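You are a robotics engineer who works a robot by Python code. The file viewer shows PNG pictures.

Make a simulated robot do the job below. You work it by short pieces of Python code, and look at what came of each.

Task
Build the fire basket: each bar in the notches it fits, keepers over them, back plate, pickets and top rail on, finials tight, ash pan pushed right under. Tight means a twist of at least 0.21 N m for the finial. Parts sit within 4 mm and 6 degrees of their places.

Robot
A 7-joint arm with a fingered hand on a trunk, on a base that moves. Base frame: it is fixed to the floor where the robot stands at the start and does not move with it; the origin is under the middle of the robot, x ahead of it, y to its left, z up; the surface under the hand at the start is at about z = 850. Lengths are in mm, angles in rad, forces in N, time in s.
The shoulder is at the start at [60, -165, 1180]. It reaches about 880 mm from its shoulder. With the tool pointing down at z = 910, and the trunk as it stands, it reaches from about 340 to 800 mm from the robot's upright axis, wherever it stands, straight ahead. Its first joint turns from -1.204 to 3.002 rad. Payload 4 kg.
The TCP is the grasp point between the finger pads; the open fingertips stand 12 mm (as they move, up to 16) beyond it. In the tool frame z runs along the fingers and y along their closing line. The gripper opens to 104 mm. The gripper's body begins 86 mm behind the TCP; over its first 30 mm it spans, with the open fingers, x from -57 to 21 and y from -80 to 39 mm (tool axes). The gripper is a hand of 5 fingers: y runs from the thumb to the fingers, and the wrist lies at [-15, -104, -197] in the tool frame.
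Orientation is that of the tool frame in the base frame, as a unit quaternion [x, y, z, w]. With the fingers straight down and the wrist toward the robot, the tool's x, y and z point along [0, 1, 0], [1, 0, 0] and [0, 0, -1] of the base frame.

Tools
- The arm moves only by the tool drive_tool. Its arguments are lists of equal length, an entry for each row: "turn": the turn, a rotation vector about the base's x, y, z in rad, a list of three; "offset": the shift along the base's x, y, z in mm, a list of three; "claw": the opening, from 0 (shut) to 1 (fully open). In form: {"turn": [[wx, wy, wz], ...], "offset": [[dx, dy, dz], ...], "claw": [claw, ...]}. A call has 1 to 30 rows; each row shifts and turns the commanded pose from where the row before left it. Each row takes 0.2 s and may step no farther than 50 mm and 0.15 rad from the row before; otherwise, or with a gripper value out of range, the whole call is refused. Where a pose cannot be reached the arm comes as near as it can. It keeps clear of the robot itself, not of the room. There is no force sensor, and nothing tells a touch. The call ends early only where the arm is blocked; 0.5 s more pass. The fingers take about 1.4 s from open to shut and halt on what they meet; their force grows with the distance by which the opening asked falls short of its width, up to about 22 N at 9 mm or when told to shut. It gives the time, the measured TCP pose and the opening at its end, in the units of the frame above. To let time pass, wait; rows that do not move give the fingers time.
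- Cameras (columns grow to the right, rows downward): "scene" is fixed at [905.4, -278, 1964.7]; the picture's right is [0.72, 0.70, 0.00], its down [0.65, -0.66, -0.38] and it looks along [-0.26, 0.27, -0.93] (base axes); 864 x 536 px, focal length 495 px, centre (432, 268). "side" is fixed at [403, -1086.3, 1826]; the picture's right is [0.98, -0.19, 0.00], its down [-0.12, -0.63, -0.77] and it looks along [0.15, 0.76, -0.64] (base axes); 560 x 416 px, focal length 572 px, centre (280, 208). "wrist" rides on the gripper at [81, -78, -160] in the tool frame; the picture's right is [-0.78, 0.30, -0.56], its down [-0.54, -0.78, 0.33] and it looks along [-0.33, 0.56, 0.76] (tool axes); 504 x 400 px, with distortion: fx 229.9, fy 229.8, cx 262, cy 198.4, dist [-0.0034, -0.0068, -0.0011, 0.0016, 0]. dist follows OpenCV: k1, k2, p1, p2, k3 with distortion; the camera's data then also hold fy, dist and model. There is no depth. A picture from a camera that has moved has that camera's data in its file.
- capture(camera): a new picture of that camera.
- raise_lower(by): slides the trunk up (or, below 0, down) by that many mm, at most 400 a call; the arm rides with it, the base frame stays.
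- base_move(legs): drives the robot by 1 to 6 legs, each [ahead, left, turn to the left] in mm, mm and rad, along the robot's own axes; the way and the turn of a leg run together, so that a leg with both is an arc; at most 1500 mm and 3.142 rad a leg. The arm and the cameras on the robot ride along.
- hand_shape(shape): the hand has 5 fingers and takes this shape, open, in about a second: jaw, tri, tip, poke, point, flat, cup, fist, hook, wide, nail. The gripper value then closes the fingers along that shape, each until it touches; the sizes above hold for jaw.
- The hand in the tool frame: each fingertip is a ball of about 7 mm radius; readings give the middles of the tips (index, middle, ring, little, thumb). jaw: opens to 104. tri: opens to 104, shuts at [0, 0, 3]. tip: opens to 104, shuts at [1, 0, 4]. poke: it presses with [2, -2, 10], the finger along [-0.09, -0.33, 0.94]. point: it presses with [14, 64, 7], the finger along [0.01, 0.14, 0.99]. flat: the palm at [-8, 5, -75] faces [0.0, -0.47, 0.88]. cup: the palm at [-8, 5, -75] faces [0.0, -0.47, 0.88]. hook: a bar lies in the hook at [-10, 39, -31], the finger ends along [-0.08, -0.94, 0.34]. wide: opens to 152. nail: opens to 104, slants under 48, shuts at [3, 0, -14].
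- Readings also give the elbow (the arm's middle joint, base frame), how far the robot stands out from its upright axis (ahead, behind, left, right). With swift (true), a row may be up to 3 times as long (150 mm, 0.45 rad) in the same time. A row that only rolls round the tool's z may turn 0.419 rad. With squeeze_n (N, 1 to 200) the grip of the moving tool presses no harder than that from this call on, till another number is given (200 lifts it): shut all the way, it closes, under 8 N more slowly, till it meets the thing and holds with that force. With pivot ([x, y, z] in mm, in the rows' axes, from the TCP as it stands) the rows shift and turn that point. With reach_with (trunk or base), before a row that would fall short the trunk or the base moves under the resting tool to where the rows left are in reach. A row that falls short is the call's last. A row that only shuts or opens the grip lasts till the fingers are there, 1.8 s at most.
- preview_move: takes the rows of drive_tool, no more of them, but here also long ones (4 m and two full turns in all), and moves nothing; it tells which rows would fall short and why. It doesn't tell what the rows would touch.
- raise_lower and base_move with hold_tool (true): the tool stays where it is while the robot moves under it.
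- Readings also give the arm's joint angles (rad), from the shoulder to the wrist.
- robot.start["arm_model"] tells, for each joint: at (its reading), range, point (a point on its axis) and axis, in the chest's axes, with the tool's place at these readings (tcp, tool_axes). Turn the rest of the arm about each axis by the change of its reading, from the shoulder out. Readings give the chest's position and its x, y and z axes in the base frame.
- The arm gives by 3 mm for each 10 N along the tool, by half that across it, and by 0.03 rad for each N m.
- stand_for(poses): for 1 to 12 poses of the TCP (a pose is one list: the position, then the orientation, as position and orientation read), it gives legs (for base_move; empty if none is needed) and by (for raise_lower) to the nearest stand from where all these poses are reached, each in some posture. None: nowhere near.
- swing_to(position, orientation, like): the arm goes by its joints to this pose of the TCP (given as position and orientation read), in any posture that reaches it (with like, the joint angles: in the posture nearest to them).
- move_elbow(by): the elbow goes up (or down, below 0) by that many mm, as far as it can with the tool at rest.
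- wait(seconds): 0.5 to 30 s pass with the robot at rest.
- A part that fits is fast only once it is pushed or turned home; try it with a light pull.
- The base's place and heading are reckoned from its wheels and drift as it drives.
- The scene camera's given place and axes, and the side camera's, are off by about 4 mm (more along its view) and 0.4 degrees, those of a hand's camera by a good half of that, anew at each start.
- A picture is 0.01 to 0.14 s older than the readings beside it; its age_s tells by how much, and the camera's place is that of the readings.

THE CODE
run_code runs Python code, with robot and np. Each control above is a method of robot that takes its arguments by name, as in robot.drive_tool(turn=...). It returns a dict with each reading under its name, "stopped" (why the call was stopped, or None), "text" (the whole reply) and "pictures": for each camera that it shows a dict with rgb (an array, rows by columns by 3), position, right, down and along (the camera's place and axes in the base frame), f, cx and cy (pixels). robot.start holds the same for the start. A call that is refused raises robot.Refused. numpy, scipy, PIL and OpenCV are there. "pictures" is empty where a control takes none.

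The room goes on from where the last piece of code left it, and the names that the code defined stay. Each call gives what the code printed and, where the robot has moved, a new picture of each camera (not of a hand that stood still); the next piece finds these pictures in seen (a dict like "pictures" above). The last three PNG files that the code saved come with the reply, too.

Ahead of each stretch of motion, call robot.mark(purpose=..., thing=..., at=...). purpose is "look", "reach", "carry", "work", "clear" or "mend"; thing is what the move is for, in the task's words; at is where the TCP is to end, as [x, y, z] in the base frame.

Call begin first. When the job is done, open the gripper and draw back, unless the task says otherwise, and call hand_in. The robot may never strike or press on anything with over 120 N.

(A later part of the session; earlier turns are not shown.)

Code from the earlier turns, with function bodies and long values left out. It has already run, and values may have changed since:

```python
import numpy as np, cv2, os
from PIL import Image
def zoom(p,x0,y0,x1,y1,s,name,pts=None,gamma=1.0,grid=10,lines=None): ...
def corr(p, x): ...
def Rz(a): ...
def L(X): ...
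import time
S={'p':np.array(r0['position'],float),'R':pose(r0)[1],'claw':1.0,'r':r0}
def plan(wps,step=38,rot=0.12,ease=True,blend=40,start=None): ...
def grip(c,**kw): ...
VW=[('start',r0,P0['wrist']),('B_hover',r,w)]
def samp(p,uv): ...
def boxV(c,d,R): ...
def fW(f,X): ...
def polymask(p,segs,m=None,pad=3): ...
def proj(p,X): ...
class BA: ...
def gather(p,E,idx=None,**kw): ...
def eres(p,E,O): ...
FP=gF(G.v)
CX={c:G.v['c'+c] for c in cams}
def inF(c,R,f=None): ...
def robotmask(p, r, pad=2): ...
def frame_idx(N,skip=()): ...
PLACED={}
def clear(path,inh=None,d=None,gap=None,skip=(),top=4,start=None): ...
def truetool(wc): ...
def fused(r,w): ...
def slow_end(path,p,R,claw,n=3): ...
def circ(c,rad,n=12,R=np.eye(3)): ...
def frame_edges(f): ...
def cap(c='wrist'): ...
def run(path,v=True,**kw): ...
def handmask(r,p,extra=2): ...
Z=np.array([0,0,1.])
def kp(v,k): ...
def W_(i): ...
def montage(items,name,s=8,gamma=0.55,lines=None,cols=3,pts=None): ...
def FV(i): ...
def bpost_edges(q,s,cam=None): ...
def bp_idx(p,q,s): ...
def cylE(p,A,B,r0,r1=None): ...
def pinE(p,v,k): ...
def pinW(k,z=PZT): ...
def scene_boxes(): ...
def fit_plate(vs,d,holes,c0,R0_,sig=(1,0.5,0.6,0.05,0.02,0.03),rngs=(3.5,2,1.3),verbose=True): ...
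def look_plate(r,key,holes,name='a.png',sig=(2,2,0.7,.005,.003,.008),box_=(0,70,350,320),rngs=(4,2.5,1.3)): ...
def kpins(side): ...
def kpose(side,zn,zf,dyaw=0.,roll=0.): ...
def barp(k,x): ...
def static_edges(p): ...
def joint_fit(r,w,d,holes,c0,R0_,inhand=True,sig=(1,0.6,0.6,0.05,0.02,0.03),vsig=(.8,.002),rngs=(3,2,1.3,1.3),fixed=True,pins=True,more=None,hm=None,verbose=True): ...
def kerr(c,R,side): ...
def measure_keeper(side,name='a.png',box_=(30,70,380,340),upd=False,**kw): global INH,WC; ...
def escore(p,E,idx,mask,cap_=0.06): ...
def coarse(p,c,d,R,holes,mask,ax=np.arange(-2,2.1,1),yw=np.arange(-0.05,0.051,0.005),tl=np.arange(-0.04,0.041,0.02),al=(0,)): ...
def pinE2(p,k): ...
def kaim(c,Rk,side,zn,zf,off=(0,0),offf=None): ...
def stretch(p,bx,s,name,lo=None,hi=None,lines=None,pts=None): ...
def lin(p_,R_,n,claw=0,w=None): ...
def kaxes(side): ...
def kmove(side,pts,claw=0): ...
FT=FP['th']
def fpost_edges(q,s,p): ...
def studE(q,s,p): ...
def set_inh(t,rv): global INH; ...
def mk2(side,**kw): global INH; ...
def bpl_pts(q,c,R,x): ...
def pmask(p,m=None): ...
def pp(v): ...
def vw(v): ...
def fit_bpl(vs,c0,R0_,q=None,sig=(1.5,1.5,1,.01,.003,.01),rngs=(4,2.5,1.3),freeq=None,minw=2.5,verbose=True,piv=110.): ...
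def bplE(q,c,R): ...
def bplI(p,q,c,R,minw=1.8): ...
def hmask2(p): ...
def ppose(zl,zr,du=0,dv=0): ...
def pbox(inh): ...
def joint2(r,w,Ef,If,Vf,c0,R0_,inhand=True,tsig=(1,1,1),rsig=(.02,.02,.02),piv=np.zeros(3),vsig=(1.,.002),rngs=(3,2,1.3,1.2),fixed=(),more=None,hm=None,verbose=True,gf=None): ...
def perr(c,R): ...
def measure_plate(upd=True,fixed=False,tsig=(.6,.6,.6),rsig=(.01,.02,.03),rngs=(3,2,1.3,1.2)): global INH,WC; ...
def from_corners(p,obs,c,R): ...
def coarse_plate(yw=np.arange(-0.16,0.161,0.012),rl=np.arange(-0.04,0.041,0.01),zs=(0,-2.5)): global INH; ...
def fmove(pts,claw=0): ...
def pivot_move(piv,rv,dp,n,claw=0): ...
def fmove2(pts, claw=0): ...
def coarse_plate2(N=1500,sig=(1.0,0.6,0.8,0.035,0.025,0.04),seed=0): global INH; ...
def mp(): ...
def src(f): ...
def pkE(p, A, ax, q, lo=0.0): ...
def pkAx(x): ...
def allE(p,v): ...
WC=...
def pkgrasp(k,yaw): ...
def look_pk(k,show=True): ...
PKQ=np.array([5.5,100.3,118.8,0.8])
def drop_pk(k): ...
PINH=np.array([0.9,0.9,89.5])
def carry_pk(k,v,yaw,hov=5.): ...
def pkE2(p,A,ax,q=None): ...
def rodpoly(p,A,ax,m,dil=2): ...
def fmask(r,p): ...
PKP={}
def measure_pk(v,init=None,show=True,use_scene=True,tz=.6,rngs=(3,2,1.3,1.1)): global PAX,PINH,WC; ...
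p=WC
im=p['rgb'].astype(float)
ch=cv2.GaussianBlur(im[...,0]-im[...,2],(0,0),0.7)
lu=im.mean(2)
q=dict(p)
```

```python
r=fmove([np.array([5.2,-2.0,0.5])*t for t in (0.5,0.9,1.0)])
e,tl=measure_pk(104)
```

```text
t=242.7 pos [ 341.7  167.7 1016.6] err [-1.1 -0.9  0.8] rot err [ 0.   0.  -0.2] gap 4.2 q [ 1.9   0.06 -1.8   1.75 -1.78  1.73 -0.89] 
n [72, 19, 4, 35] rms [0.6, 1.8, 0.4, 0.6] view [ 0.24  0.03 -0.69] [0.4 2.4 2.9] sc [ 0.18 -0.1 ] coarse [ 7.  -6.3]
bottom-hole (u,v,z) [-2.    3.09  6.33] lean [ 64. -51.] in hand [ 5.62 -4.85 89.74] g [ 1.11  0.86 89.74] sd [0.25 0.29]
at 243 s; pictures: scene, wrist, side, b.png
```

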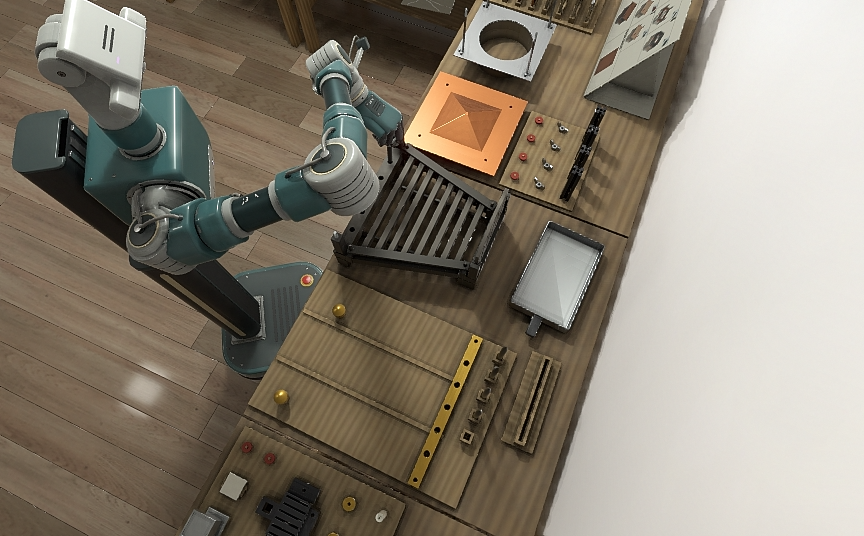

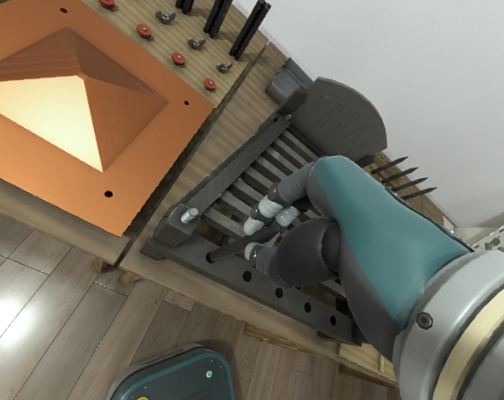

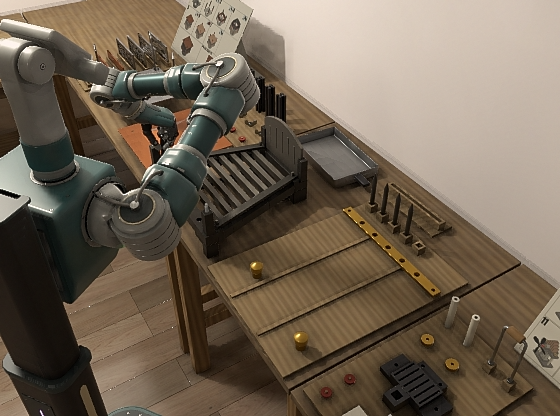

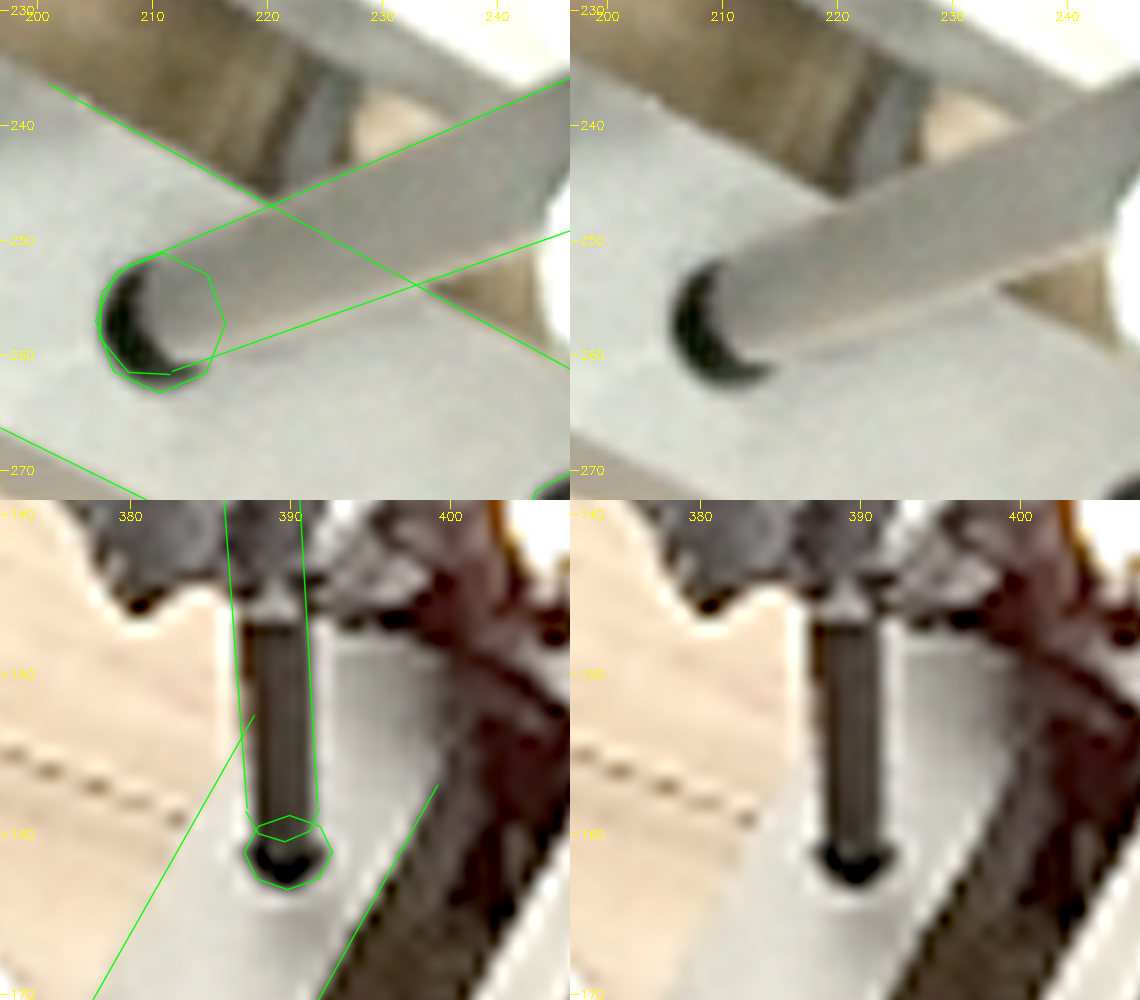

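```python
def gather_pk(p,A,ax,rng,hm,H):
    E=pkE2(p,A,ax); O=[gather(p,E,[0,1,2,3],rng=min(rng,1.3),seg=6,mask=hm,trim=0.2,minc=0.006)]
    c0=proj(p,A)[0]; hc=proj(p,circ(H,5.9,16)[:,0]).astype(np.float32)
    for j in range(4,8):
        ua,ub=proj(p,E[j]); d=ub-ua; nr=np.array([-d[1],d[0]]); mid=(ua+ub)/2; sg=np.sign(nr@(c0-mid))
        if cv2.pointPolygonTest(hc,tuple(map(float,mid)),False)>0:
            o=gather(p,E,[j],rng=min(rng,2),seg=3,trim=0.1,minc=0.01,sign=sg); O+= [o,o]
    return np.concatenate(O)
def measure_pk(v,init=None,show=True,use_scene=True,tz=.5,rngs=(2,1.5,1.2,1.1),z0=89.5):
    global PINH,PAX,WC
    time.sleep(0.5); r=S['r']; w=fused(r,cap()[0]); VW.append(('pkh',r,w)); hm=fmask(r,w); sc=corr(cap('scene')[0],CX['scene']); H=fW(FP,[0,v,FP['zb']])
    b=BA(); b.add('n',np.zeros(6),[1.]*3+[.002]*3); b.add('g',[0.9,0.7,z0],[.7,.7,tz]); b.add('t',np.zeros(2),[4,4]); b.add('s',np.zeros(2),[.5,.5])
    view=lambda v_:corr(w,CX['wrist']+v_['n'])
    def pz(v_):
        pm,Rm=truetool(view(v_)); G=np.r_[v_['g'][:2],3.]; B=np.r_[v_['t'],v_['g'][2]]; a=(G-B)/np.linalg.norm(G-B); return pm+Rm@B,Rm@a
    def scv(v_): q=dict(sc); q['cx']=sc['cx']+v_['s'][0]; q['cy']=sc['cy']+v_['s'][1]; return q
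    b.v['t']=np.array(PINH[:2] if init is None else init,float)
    E0,N=frame_edges(FP); E1=E0[[j for j in frame_idx(N,()) if N[j][0] not in('near','far','end')]]
    for it,rng in enumerate(rngs):
        p=view(b.v); mk=rodpoly(p,*pz(b.v),hm,1); q=scv(b.v); ms=rodpoly(q,*pz(b.v),robotmask(q,r),0)
        for k,(A_,a_) in PKP.items(): mk=rodpoly(p,A_,a_,mk,1); ms=rodpoly(q,A_,a_,ms,1)
        for k in ('KL','KR','plate'): mk=polymask(p,boxV(*PLACED[k]),mk,1)
        for s in (1,-1): mk=polymask(p,boxV(fW(FP,[0,s*157.7,962]),[20,20,86],Rz(FT)),mk,1)
        O1=gather(p,E1,rng=min(rng,2),seg=9,mask=mk,trim=0.3)
        O2=gather_pk(p,*pz(b.v),rng,hm,H)
        O3=gather(q,pkE2(q,*pz(b.v)),[0,1],rng=1.0,seg=4,mask=None,trim=0.5,minc=0.015) if use_scene and it else np.zeros((0,7))
        if len(O3): O3=O3[O3[:,1]<0.6]
        O4=gather(q,E1,rng=1.0,seg=9,mask=ms,trim=0.1)
        def fun(v_):
            p=view(v_); z=pz(v_); q=scv(v_)
            return [eres(p,E1,O1)/0.35,eres(p,pkE2(p,*z),O2)/np.where(O2[:,0]>=4,0.3,0.5),eres(q,pkE2(q,*z),O3)/0.4,eres(q,E1,O4)/0.4]
        b.solve(fun,nfev=6)
    rs=fun(b.v); A,ax=pz(b.v); WC=p=view(b.v); pm,Rm=truetool(p); PINH=Rm.T@(A-pm); PAX=Rm.T@ax
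    e=inF(A,np.eye(3))[0]-[0,v,FP['zb']]; tl=Rz(FT).T@ax
    print('n',[len(x) for x in rs],'arc',int((O2[:,0]>=4).sum()/2),'rms',[round(float(np.sqrt(np.mean(x**2))),1) for x in rs if len(x)],'view',b.v['n'][:3].round(2),(b.v['n'][3:]*1000).round(1),'sc',b.v['s'].round(2))
    print('bottom-hole (u,v,z)',e.round(2),'lean',(tl[:2]*1000).round(0),'in hand',PINH.round(2),'g',b.v['g'].round(2),'sd',b.sd['t'].round(2))
    if show:
        LN=list(pkE2(p,A,ax))+list(E1); u0,v0=proj(p,H)[0]; row=[]
        for ln in (LN,None):
            a=p['rgb'][int(v0)-8:int(v0)+10,int(u0)-8:int(u0)+14]; stretch(p,(u0-14,v0-28,u0+36,v0+16),11.5,'b.png',lo=np.percentile(a,3)-5,hi=np.percentile(a,98)+15,lines=ln); row.append(np.array(Image.open('b.png'))[:500,:570])
        q=scv(b.v); u0,v0=proj(q,H)[0]; row2=[]
        for ln in (list(pkE2(q,A,ax))+list(E1),None): stretch(q,(u0-18,v0-22,u0+18,v0+10),16,'b.png',lines=ln); row2.append(np.array(Image.open('b.png'))[:500,:570])
        Image.fromarray(np.vstack([np.hstack(row),np.hstack(row2)])).save('b.png')
    return e,tl
e,tl=measure_pk(104,init=(1.5,-2.2))
```

```text
n [74, 17, 8, 35] arc 3 rms [0.5, 0.8, 0.6, 0.6] view [ 0.2   0.01 -0.72] [0.3 2.5 3. ] sc [ 0.15 -0.1 ]
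bottom-hole (u,v,z) [ 0.92 -0.33  6.43] lean [ 23. -12.] in hand [ 2.19 -1.89 89.66] g [ 1.08  0.26 89.66] sd [0.25 0.21]
at 243 s; pictures: b.png
```

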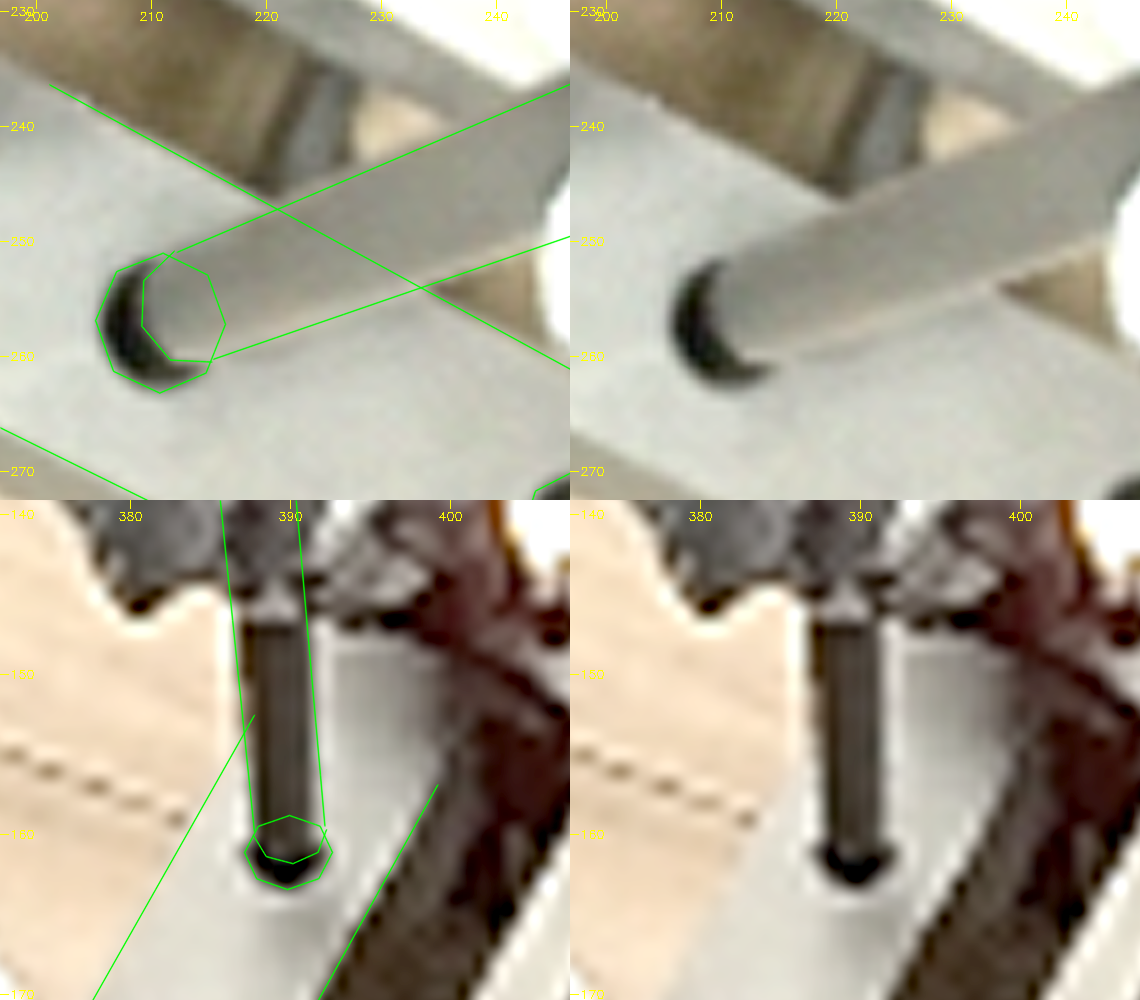

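```python
r=fmove([(-0.6,0.3,-2.5),(-0.7,0.3,-6),(-0.7,0.3,-9),(-0.7,0.3,-11.5)]); print(r['fingertips'],r['finger_gap'])
def view_pk(v,name='a.png'):
    time.sleep(0.4); r=S['r']; w=fused(r,cap()[0]); VW.append(('pkv',r,w)); p=corr(w,CX['wrist']); pm,Rm=truetool(p); A=pm+Rm@PINH; ax=Rm@PAX
    print('model bottom',(inF(A,np.eye(3))[0]-[0,v,FP['zb']]).round(1)); row=[]
    for ln in (list(pkE2(p,A,ax))+list(circ(fW(FP,[0,v,FP['zb']]),6.4,8)),None):
        stretch(p,(195,212,290,275),12,name,lo=10,hi=110,lines=ln); row.append(np.array(Image.open(name))[:,:])
    Image.fromarray(np.vstack(row)).resize((950,1260)).save(name)
view_pk(104)
```

```text
t=244.0 pos [ 339.8  168.9 1004.2] err [-2.3  0.2 -0.1] rot err [ 0.   0.  -0.2] gap 4.2 q [ 1.88  0.05 -1.82  1.75 -1.79  1.72 -0.87] 
[[9.6, 8.8, 3.7], [-8.4, 6.5, 3.0], [-26.7, -4.8, -66.2], [-37.1, -4.9, -70.5], [-1.7, -8.7, 1.9]] 4.2
model bottom [ 0.3  0.2 -6. ]
at 244 s; pictures: scene, wrist, side, a.png
```

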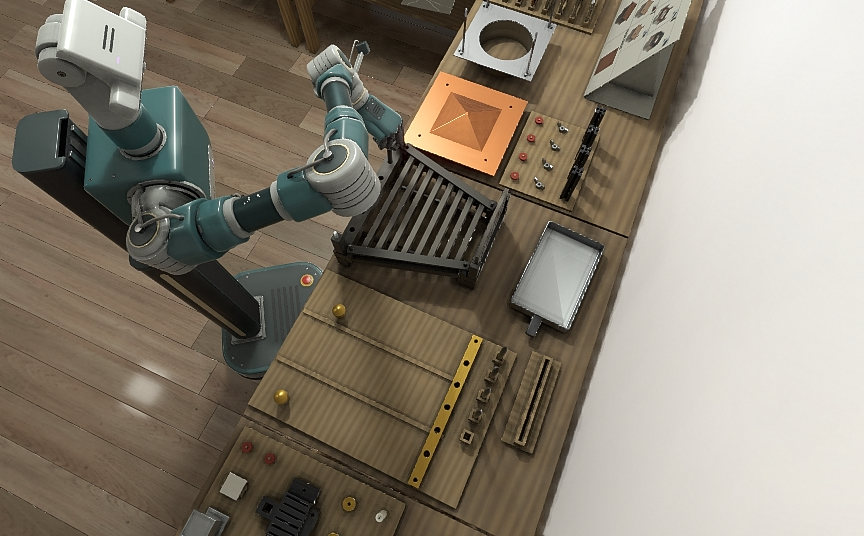

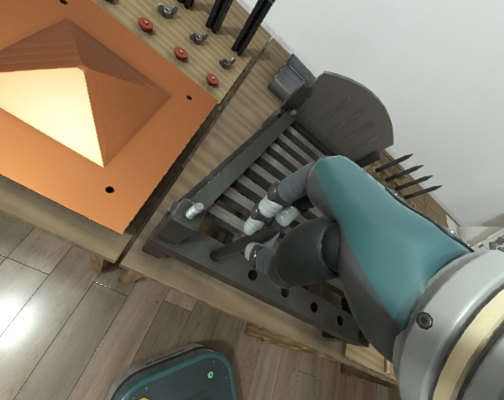

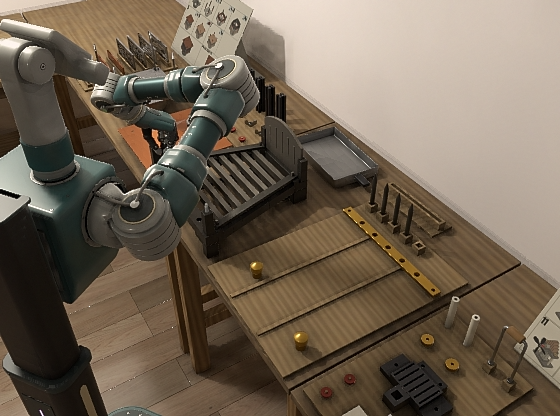

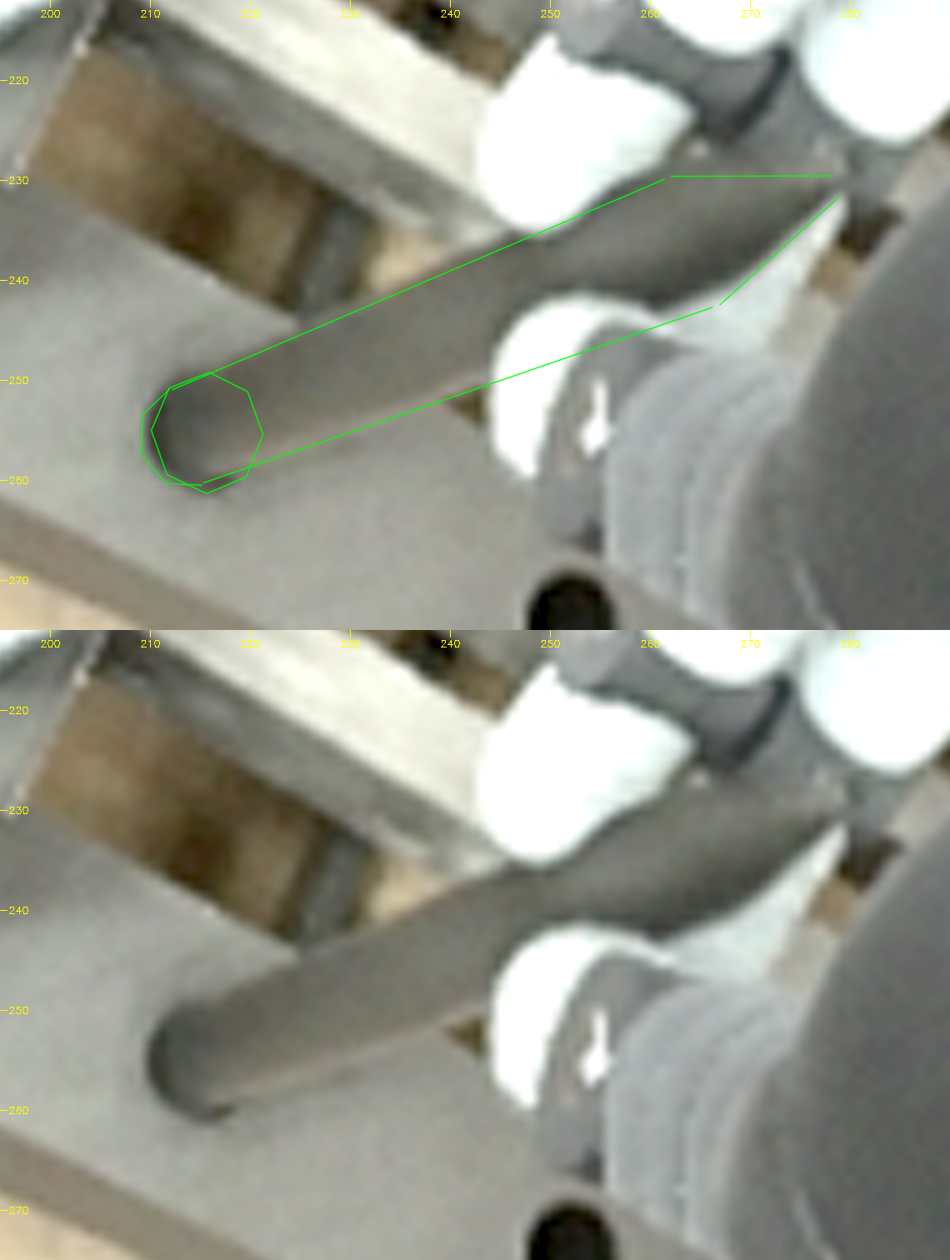

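```python
r=fmove([(-0.5,0.3,-4),(-1.0,0.6,-8.5),(-1.3,0.7,-12)]); print(r['fingertips'],r['finger_gap'])
view_pk(104)
```

```text
t=244.8 pos [338.4 169.4 993.6] err [-2.2  0.5  1.3] rot err [-1.1 -1.6 -0.2] gap 4.2 q [ 1.87  0.04 -1.83  1.75 -1.81  1.71 -0.86] 
[[9.5, 9.0, 2.6], [-8.4, 6.5, 3.0], [-26.7, -4.8, -66.2], [-37.1, -4.9, -70.5], [-1.7, -8.7, 1.9]] 4.2
model bottom [ -0.5   1.6 -17.3]
at 245 s; pictures: scene, wrist, side, a.png
```

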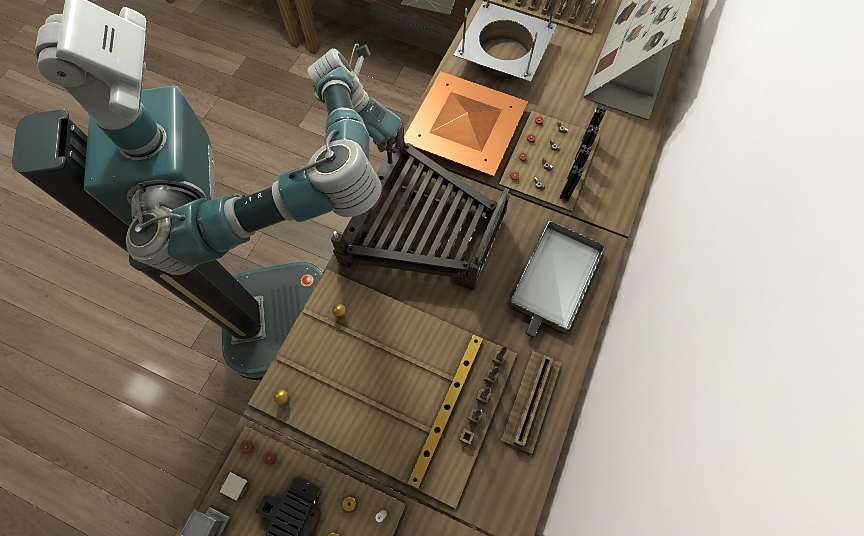

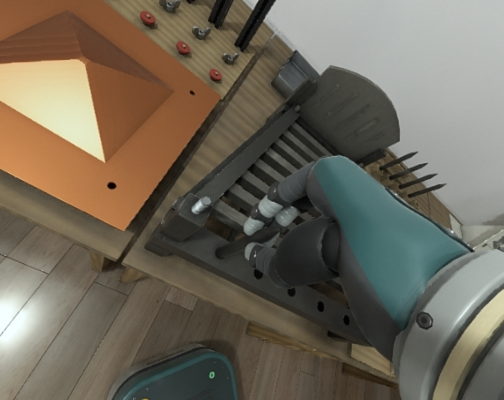

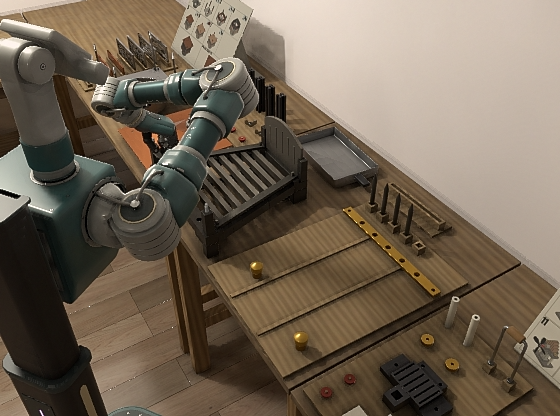

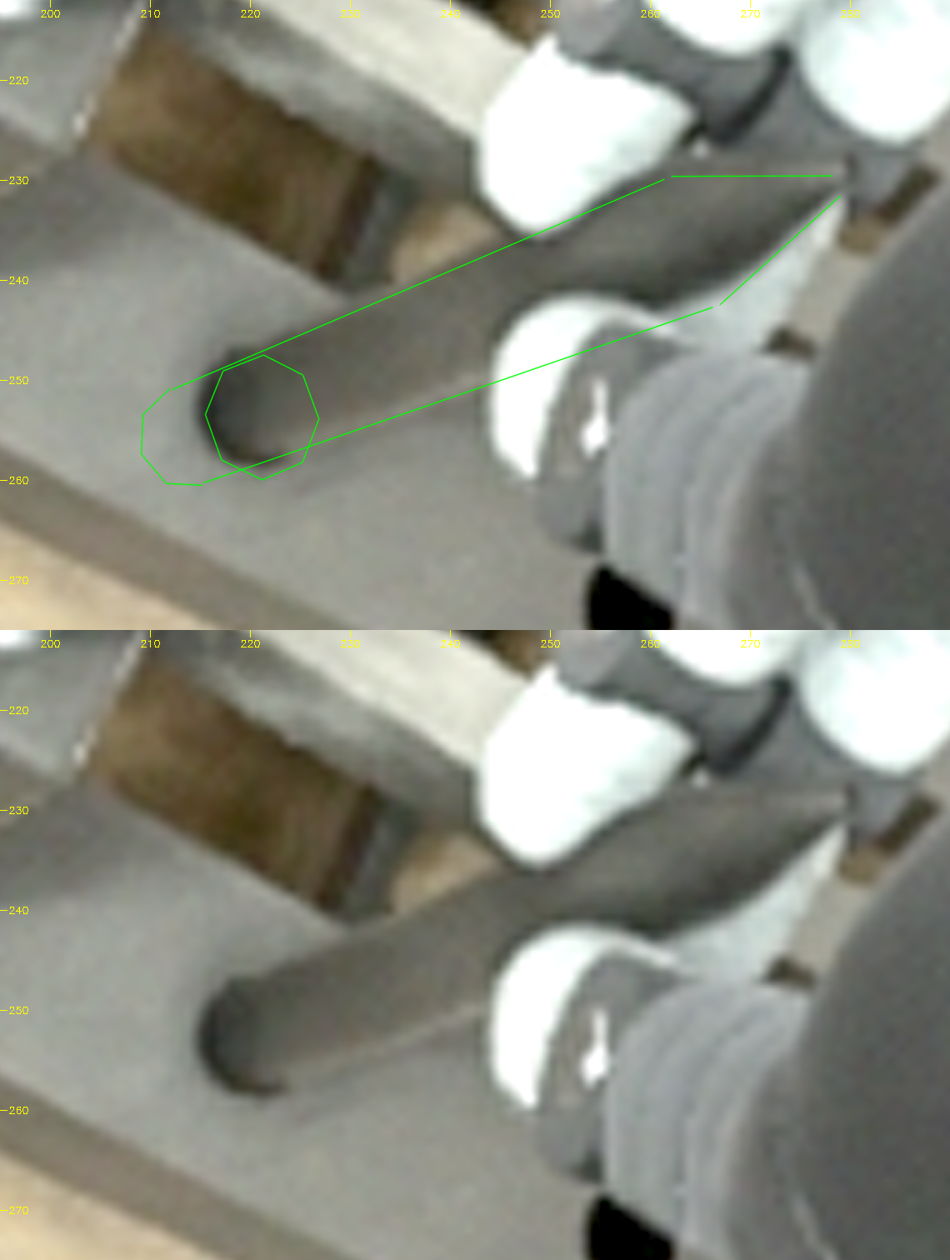

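```python
r=fmove([(0,0,-2.5)]); print(r['fingertips'],r['finger_gap'])
robot.mark(purpose='clear',thing='picket',at=(S['p']+Z*45).tolist())
r=grip(0.26)
def seat_pk(v,show=True):
    time.sleep(0.5); r=S['r']; w=fused(r,cap()[0]); VW.append(('pks',r,w)); hm=handmask(r,w,0); H=fW(FP,[0,v,FP['zb']])
    b=BA(); b.add('n',np.zeros(6),[1.]*3+[.002]*3); b.add('h',[0,0,-17.],[.5,.5,4]); b.add('l',np.zeros(2),[.03,.03])
    view=lambda v_:corr(w,CX['wrist']+v_['n'])
    def pz(v_): a=np.r_[v_['l'],1]; a=Rz(FT)@a/np.linalg.norm(a); return fW(FP,[v_['h'][0],v+v_['h'][1],FP['zb']])+a*v_['h'][2],a
    E0,N=frame_edges(FP); E1=E0[[j for j in frame_idx(N,()) if N[j][0] not in('near','far','end')]]
    for rng in (3,2,1.3,1.1):
        p=view(b.v); mk=rodpoly(p,*pz(b.v),hm,1)
        for k,(A_,a_) in PKP.items(): mk=rodpoly(p,A_,a_,mk,1)
        for k in ('KL','KR','plate'): mk=polymask(p,boxV(*PLACED[k]),mk,1)
        for s in (1,-1): mk=polymask(p,boxV(fW(FP,[0,s*157.7,962]),[20,20,86],Rz(FT)),mk,1)
        O1=gather(p,E1,rng=min(rng,2),seg=9,mask=mk,trim=0.3); O2=gather(p,pkE(p,*pz(b.v),PKQ,22),rng=rng,seg=5,trim=0.5,minc=0.006)
        b.solve(lambda v_:[eres(view(v_),E1,O1)/0.35,eres(view(v_),pkE(view(v_),*pz(v_),PKQ,22),O2)/0.5],nfev=6)
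    p=view(b.v); A,ax=pz(b.v); print('depth',b.v['h'].round(2),'lean',(b.v['l']*1000).round(0),'sd',b.sd['h'].round(2),(b.sd['l']*1000).round(0)); row=[]
    if show:
        for ln in (list(pkE(p,A,ax,PKQ,17))+list(E1),None):
            stretch(p,(200,210,295,273),12,'a.png',lo=10,hi=120,lines=ln); row.append(np.array(Image.open('a.png'))[:,:])
        Image.fromarray(np.vstack(row)).resize((950,1260)).save('a.png')
    return A,ax
A,ax=seat_pk(104)
```

```text
t=245.3 pos [338.4 167.7 990.9] err [-2.2 -1.2  1.1] rot err [ 0.   0.  -0.2] gap 4.2 q [ 1.86  0.04 -1.83  1.75 -1.81  1.7  -0.85] 
[[9.5, 9.0, 2.6], [-8.4, 6.5, 3.0], [-26.7, -4.8, -66.2], [-37.1, -4.9, -70.5], [-1.7, -8.7, 1.9]] 4.2
t=247.0 pos [338.7 169.2 990.3] err [-1.9  0.3  0.5] rot err [ 0.   0.  -0.2] gap 27.8 q [ 1.86  0.04 -1.83  1.75 -1.81  1.7  -0.85] 
depth [  0.32   0.29 -20.97] lean [-21.  -1.] sd [0.38 0.4  2.42] [15. 16.]
at 247 s; pictures: scene, wrist, side, a.png
```

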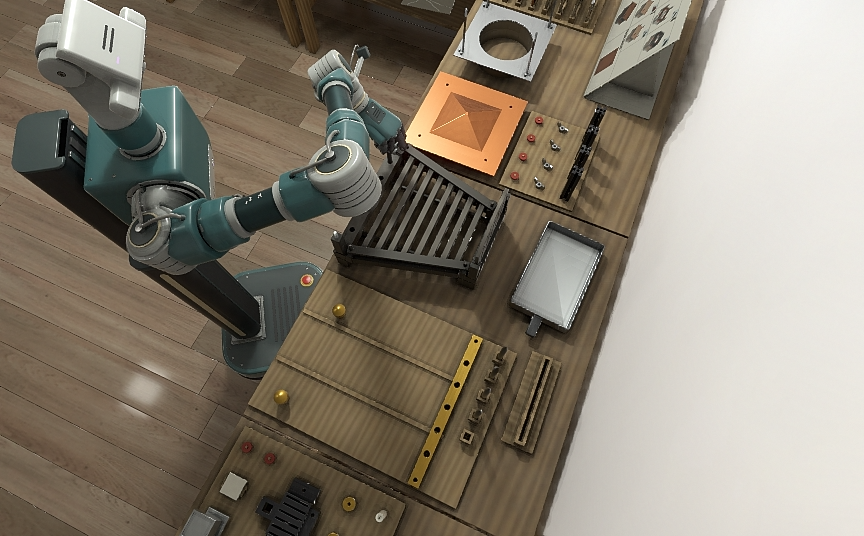

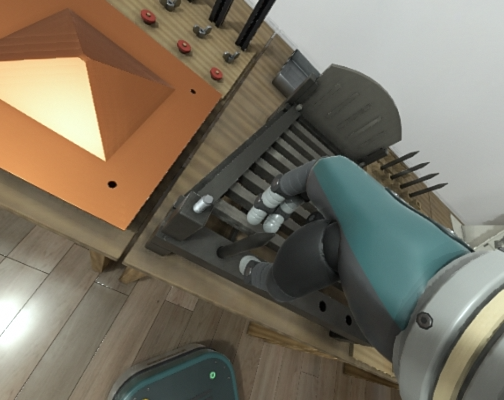

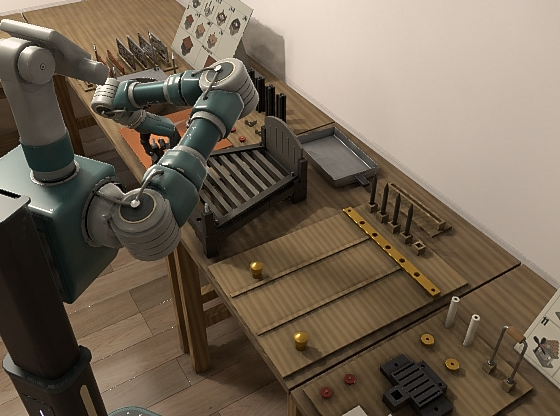

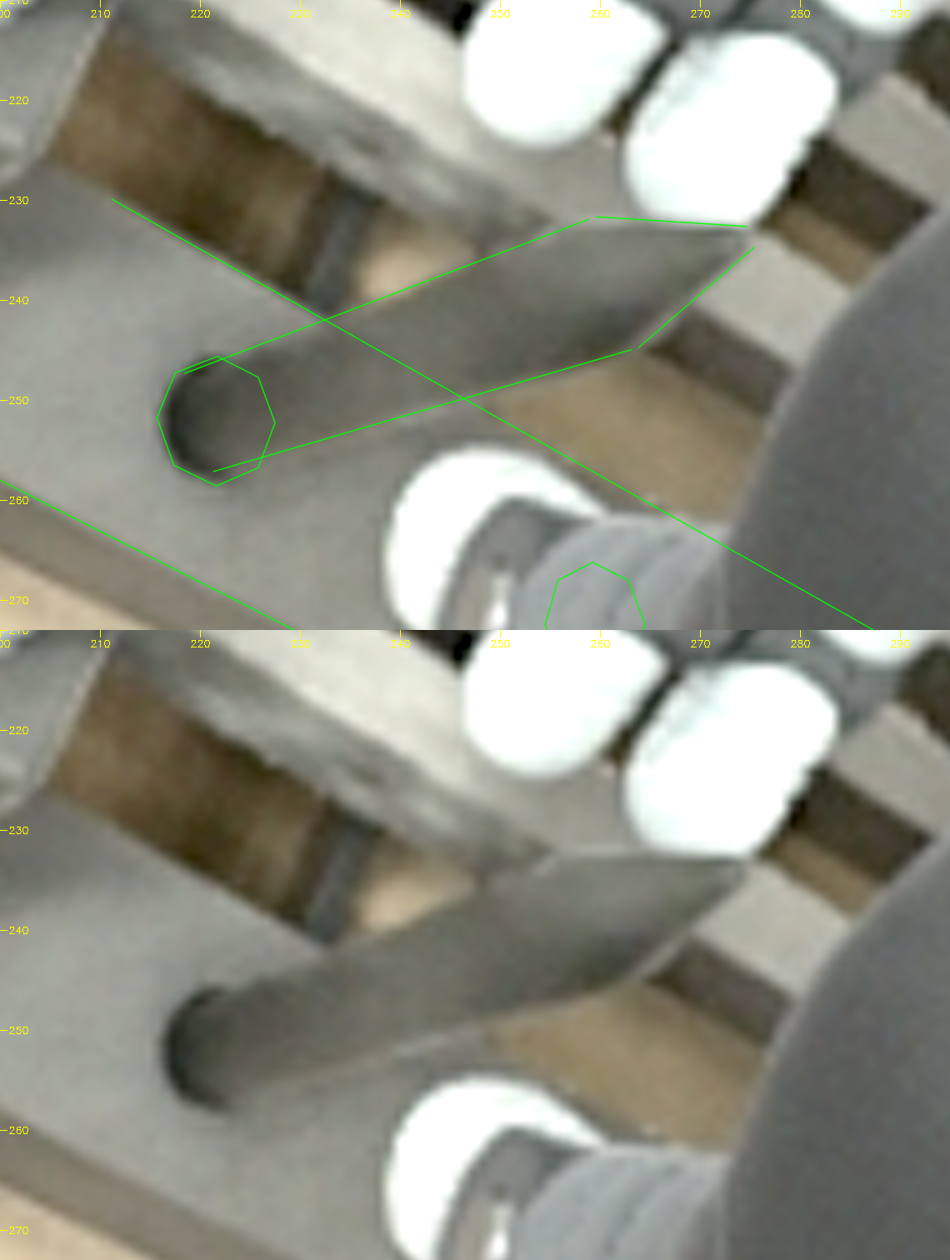

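```python
def put_pk(v,depth=22):
    A=fW(FP,[0,v,FP['zb']-depth]); PKP[v]=(A,Z.copy()); PLACED['pk@%d'%v]=(A+Z*50,np.array([11,11,100.]),Rz(FT)); PLACED['pkt@%d'%v]=(A+Z*110,np.array([6,6,20.]),Rz(FT))
def reach_pk(k,yaw,go_=True):
    pg,Rg=pkgrasp(k,yaw); p0=S['p'].copy()
    path=plan([(np.r_[p0[:2],1060.],S['R'],0.26),(np.r_[pg[:2],1052.],Rg,0.26),(pg,Rg,0.26)],step=42,blend=22)
    m=clear(path,top=5)
    if go_ and m>3:
        robot.mark(purpose='reach',thing='picket',at=pg.tolist()); return run(slow_end(path[:-1],pg,Rg,0.26,n=2))
    print(np.round([L(x[0]) for x in path]))
put_pk(104); r=reach_pk(3,FT); g=look_pk(3)
```

```text
clear: hand-ppk@104 5.4@0, hand-pk4 7.2@19, hand-ppkt@104 7.8@1, hand-pkt4 10.1@19, hand-pk3 27.6@19 of 21
t=252.6 pos [ 904.9 -128.   948.3] err [-0.3  0.3  1.3] rot err [ 0.   0.  -0.2] gap 27.8 q [ 1.83  1.37 -2.    1.49 -2.01  0.96 -2.22] 
n 8 shift [-0.73  0.02  0.  ] sd [1.54 0.68 0.01] rod in tool [-0.8  0.3  3.5]
at 253 s; pictures: scene, wrist, side, a.png, b.png
```

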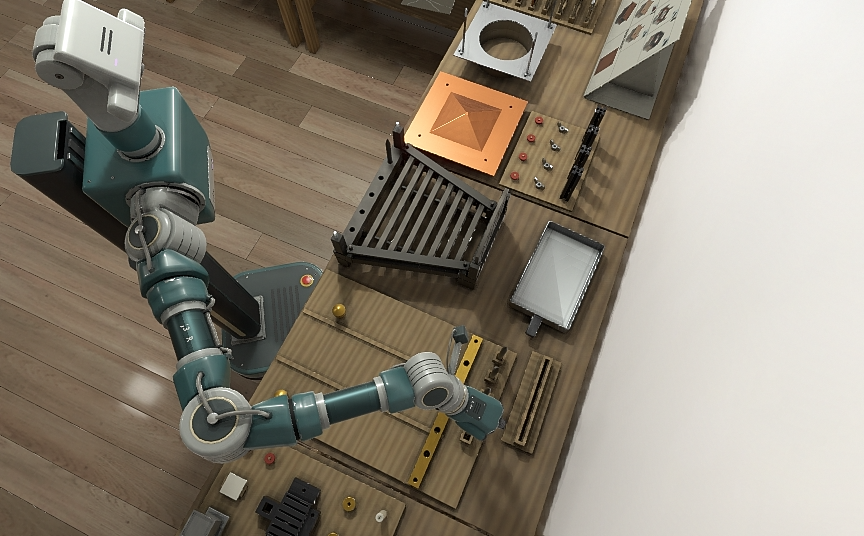

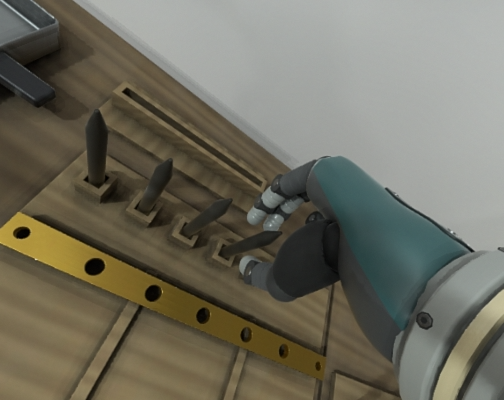

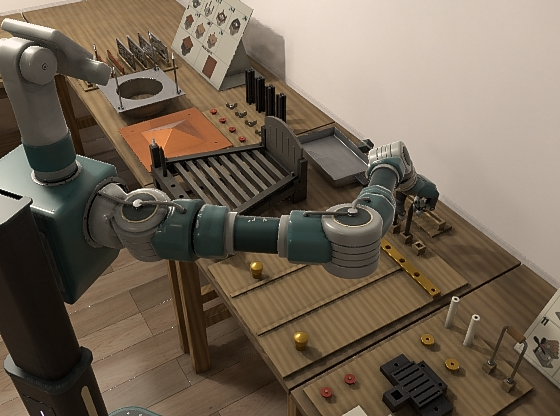

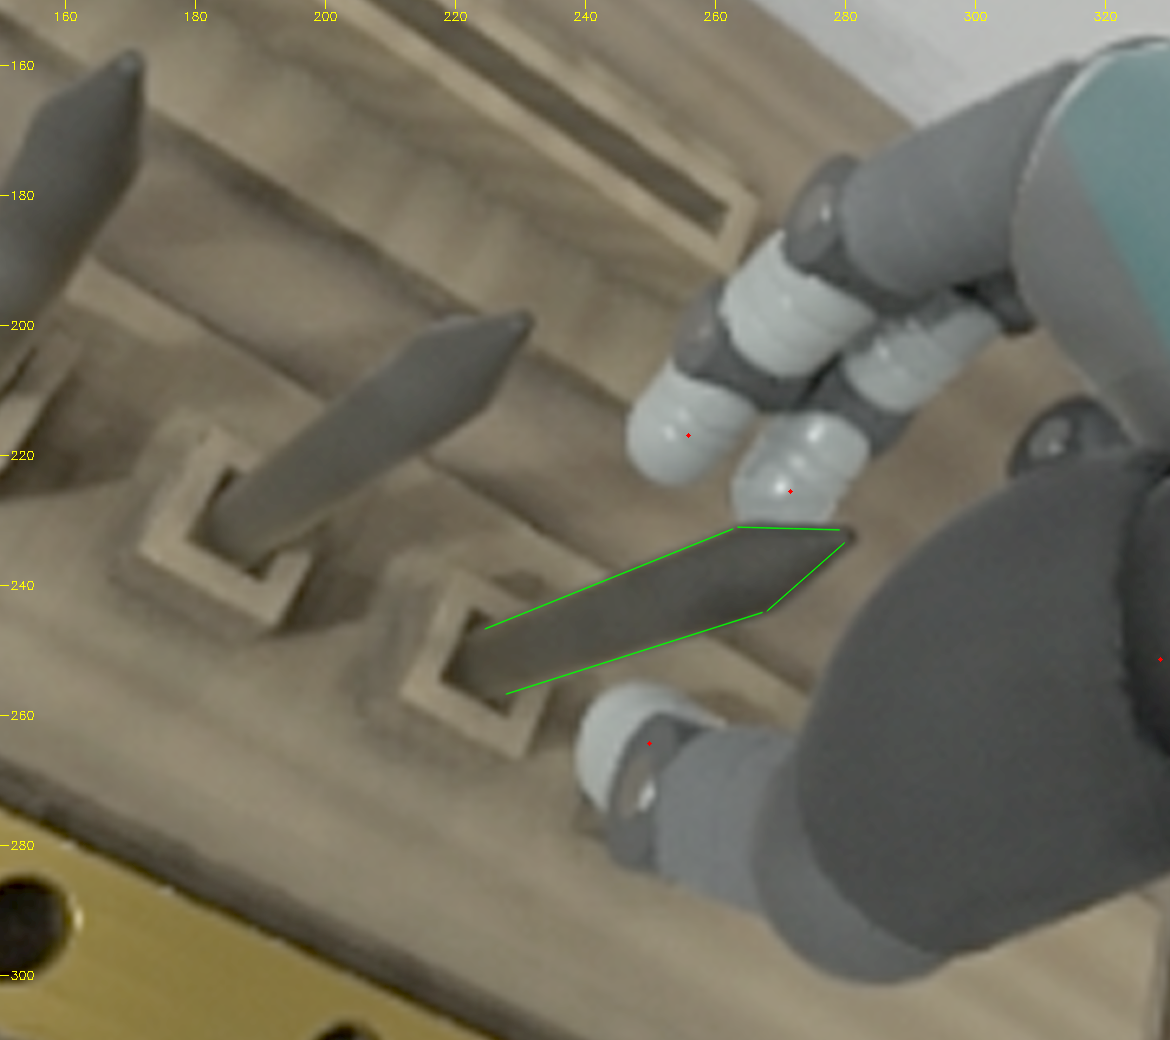

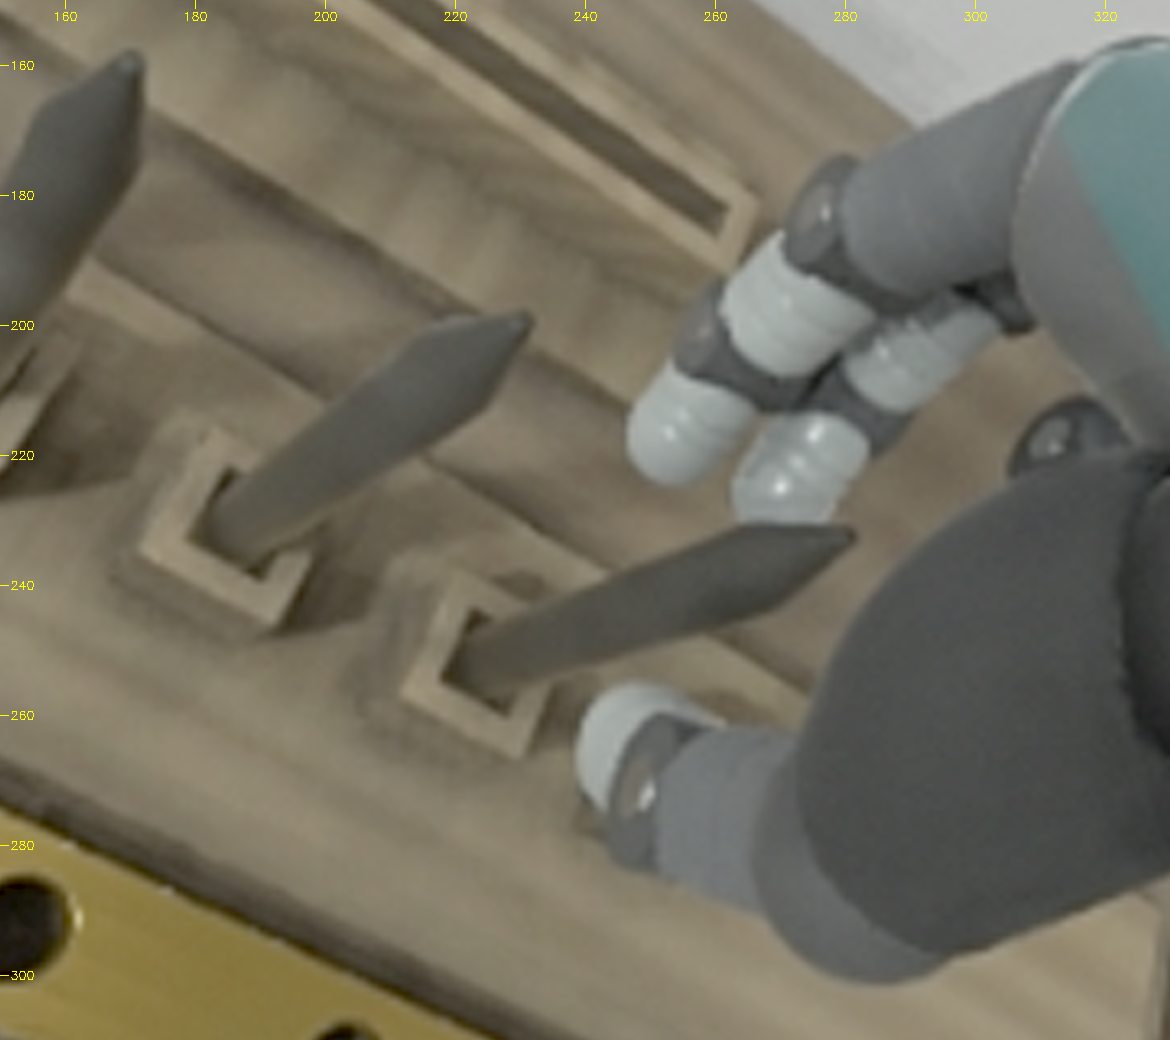

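```python
def show_front(name='a.png',extra=()):
    ims=[]
    for cn,bx,s in (('scene',(325,112,420,270),7),('side',(140,125,230,240),9.6)):
        q=corr(cap(cn)[0],CX[cn]); LN=[]
        for v,(A,ax) in PKP.items(): LN+=list(pkE(q,A,ax,PKQ,22))
        row=[]
        for ln in (LN+list(extra),None): zoom(q,*bx,s,name,gamma=0.55,grid=10,lines=ln); row.append(np.array(Image.open(name))[:1100])
        Image.fromarray(np.hstack(row)).save(cn+'_f.png')
show_front()
```

```text
at 253 s; pictures: scene_f.png, a.png, side_f.png
```

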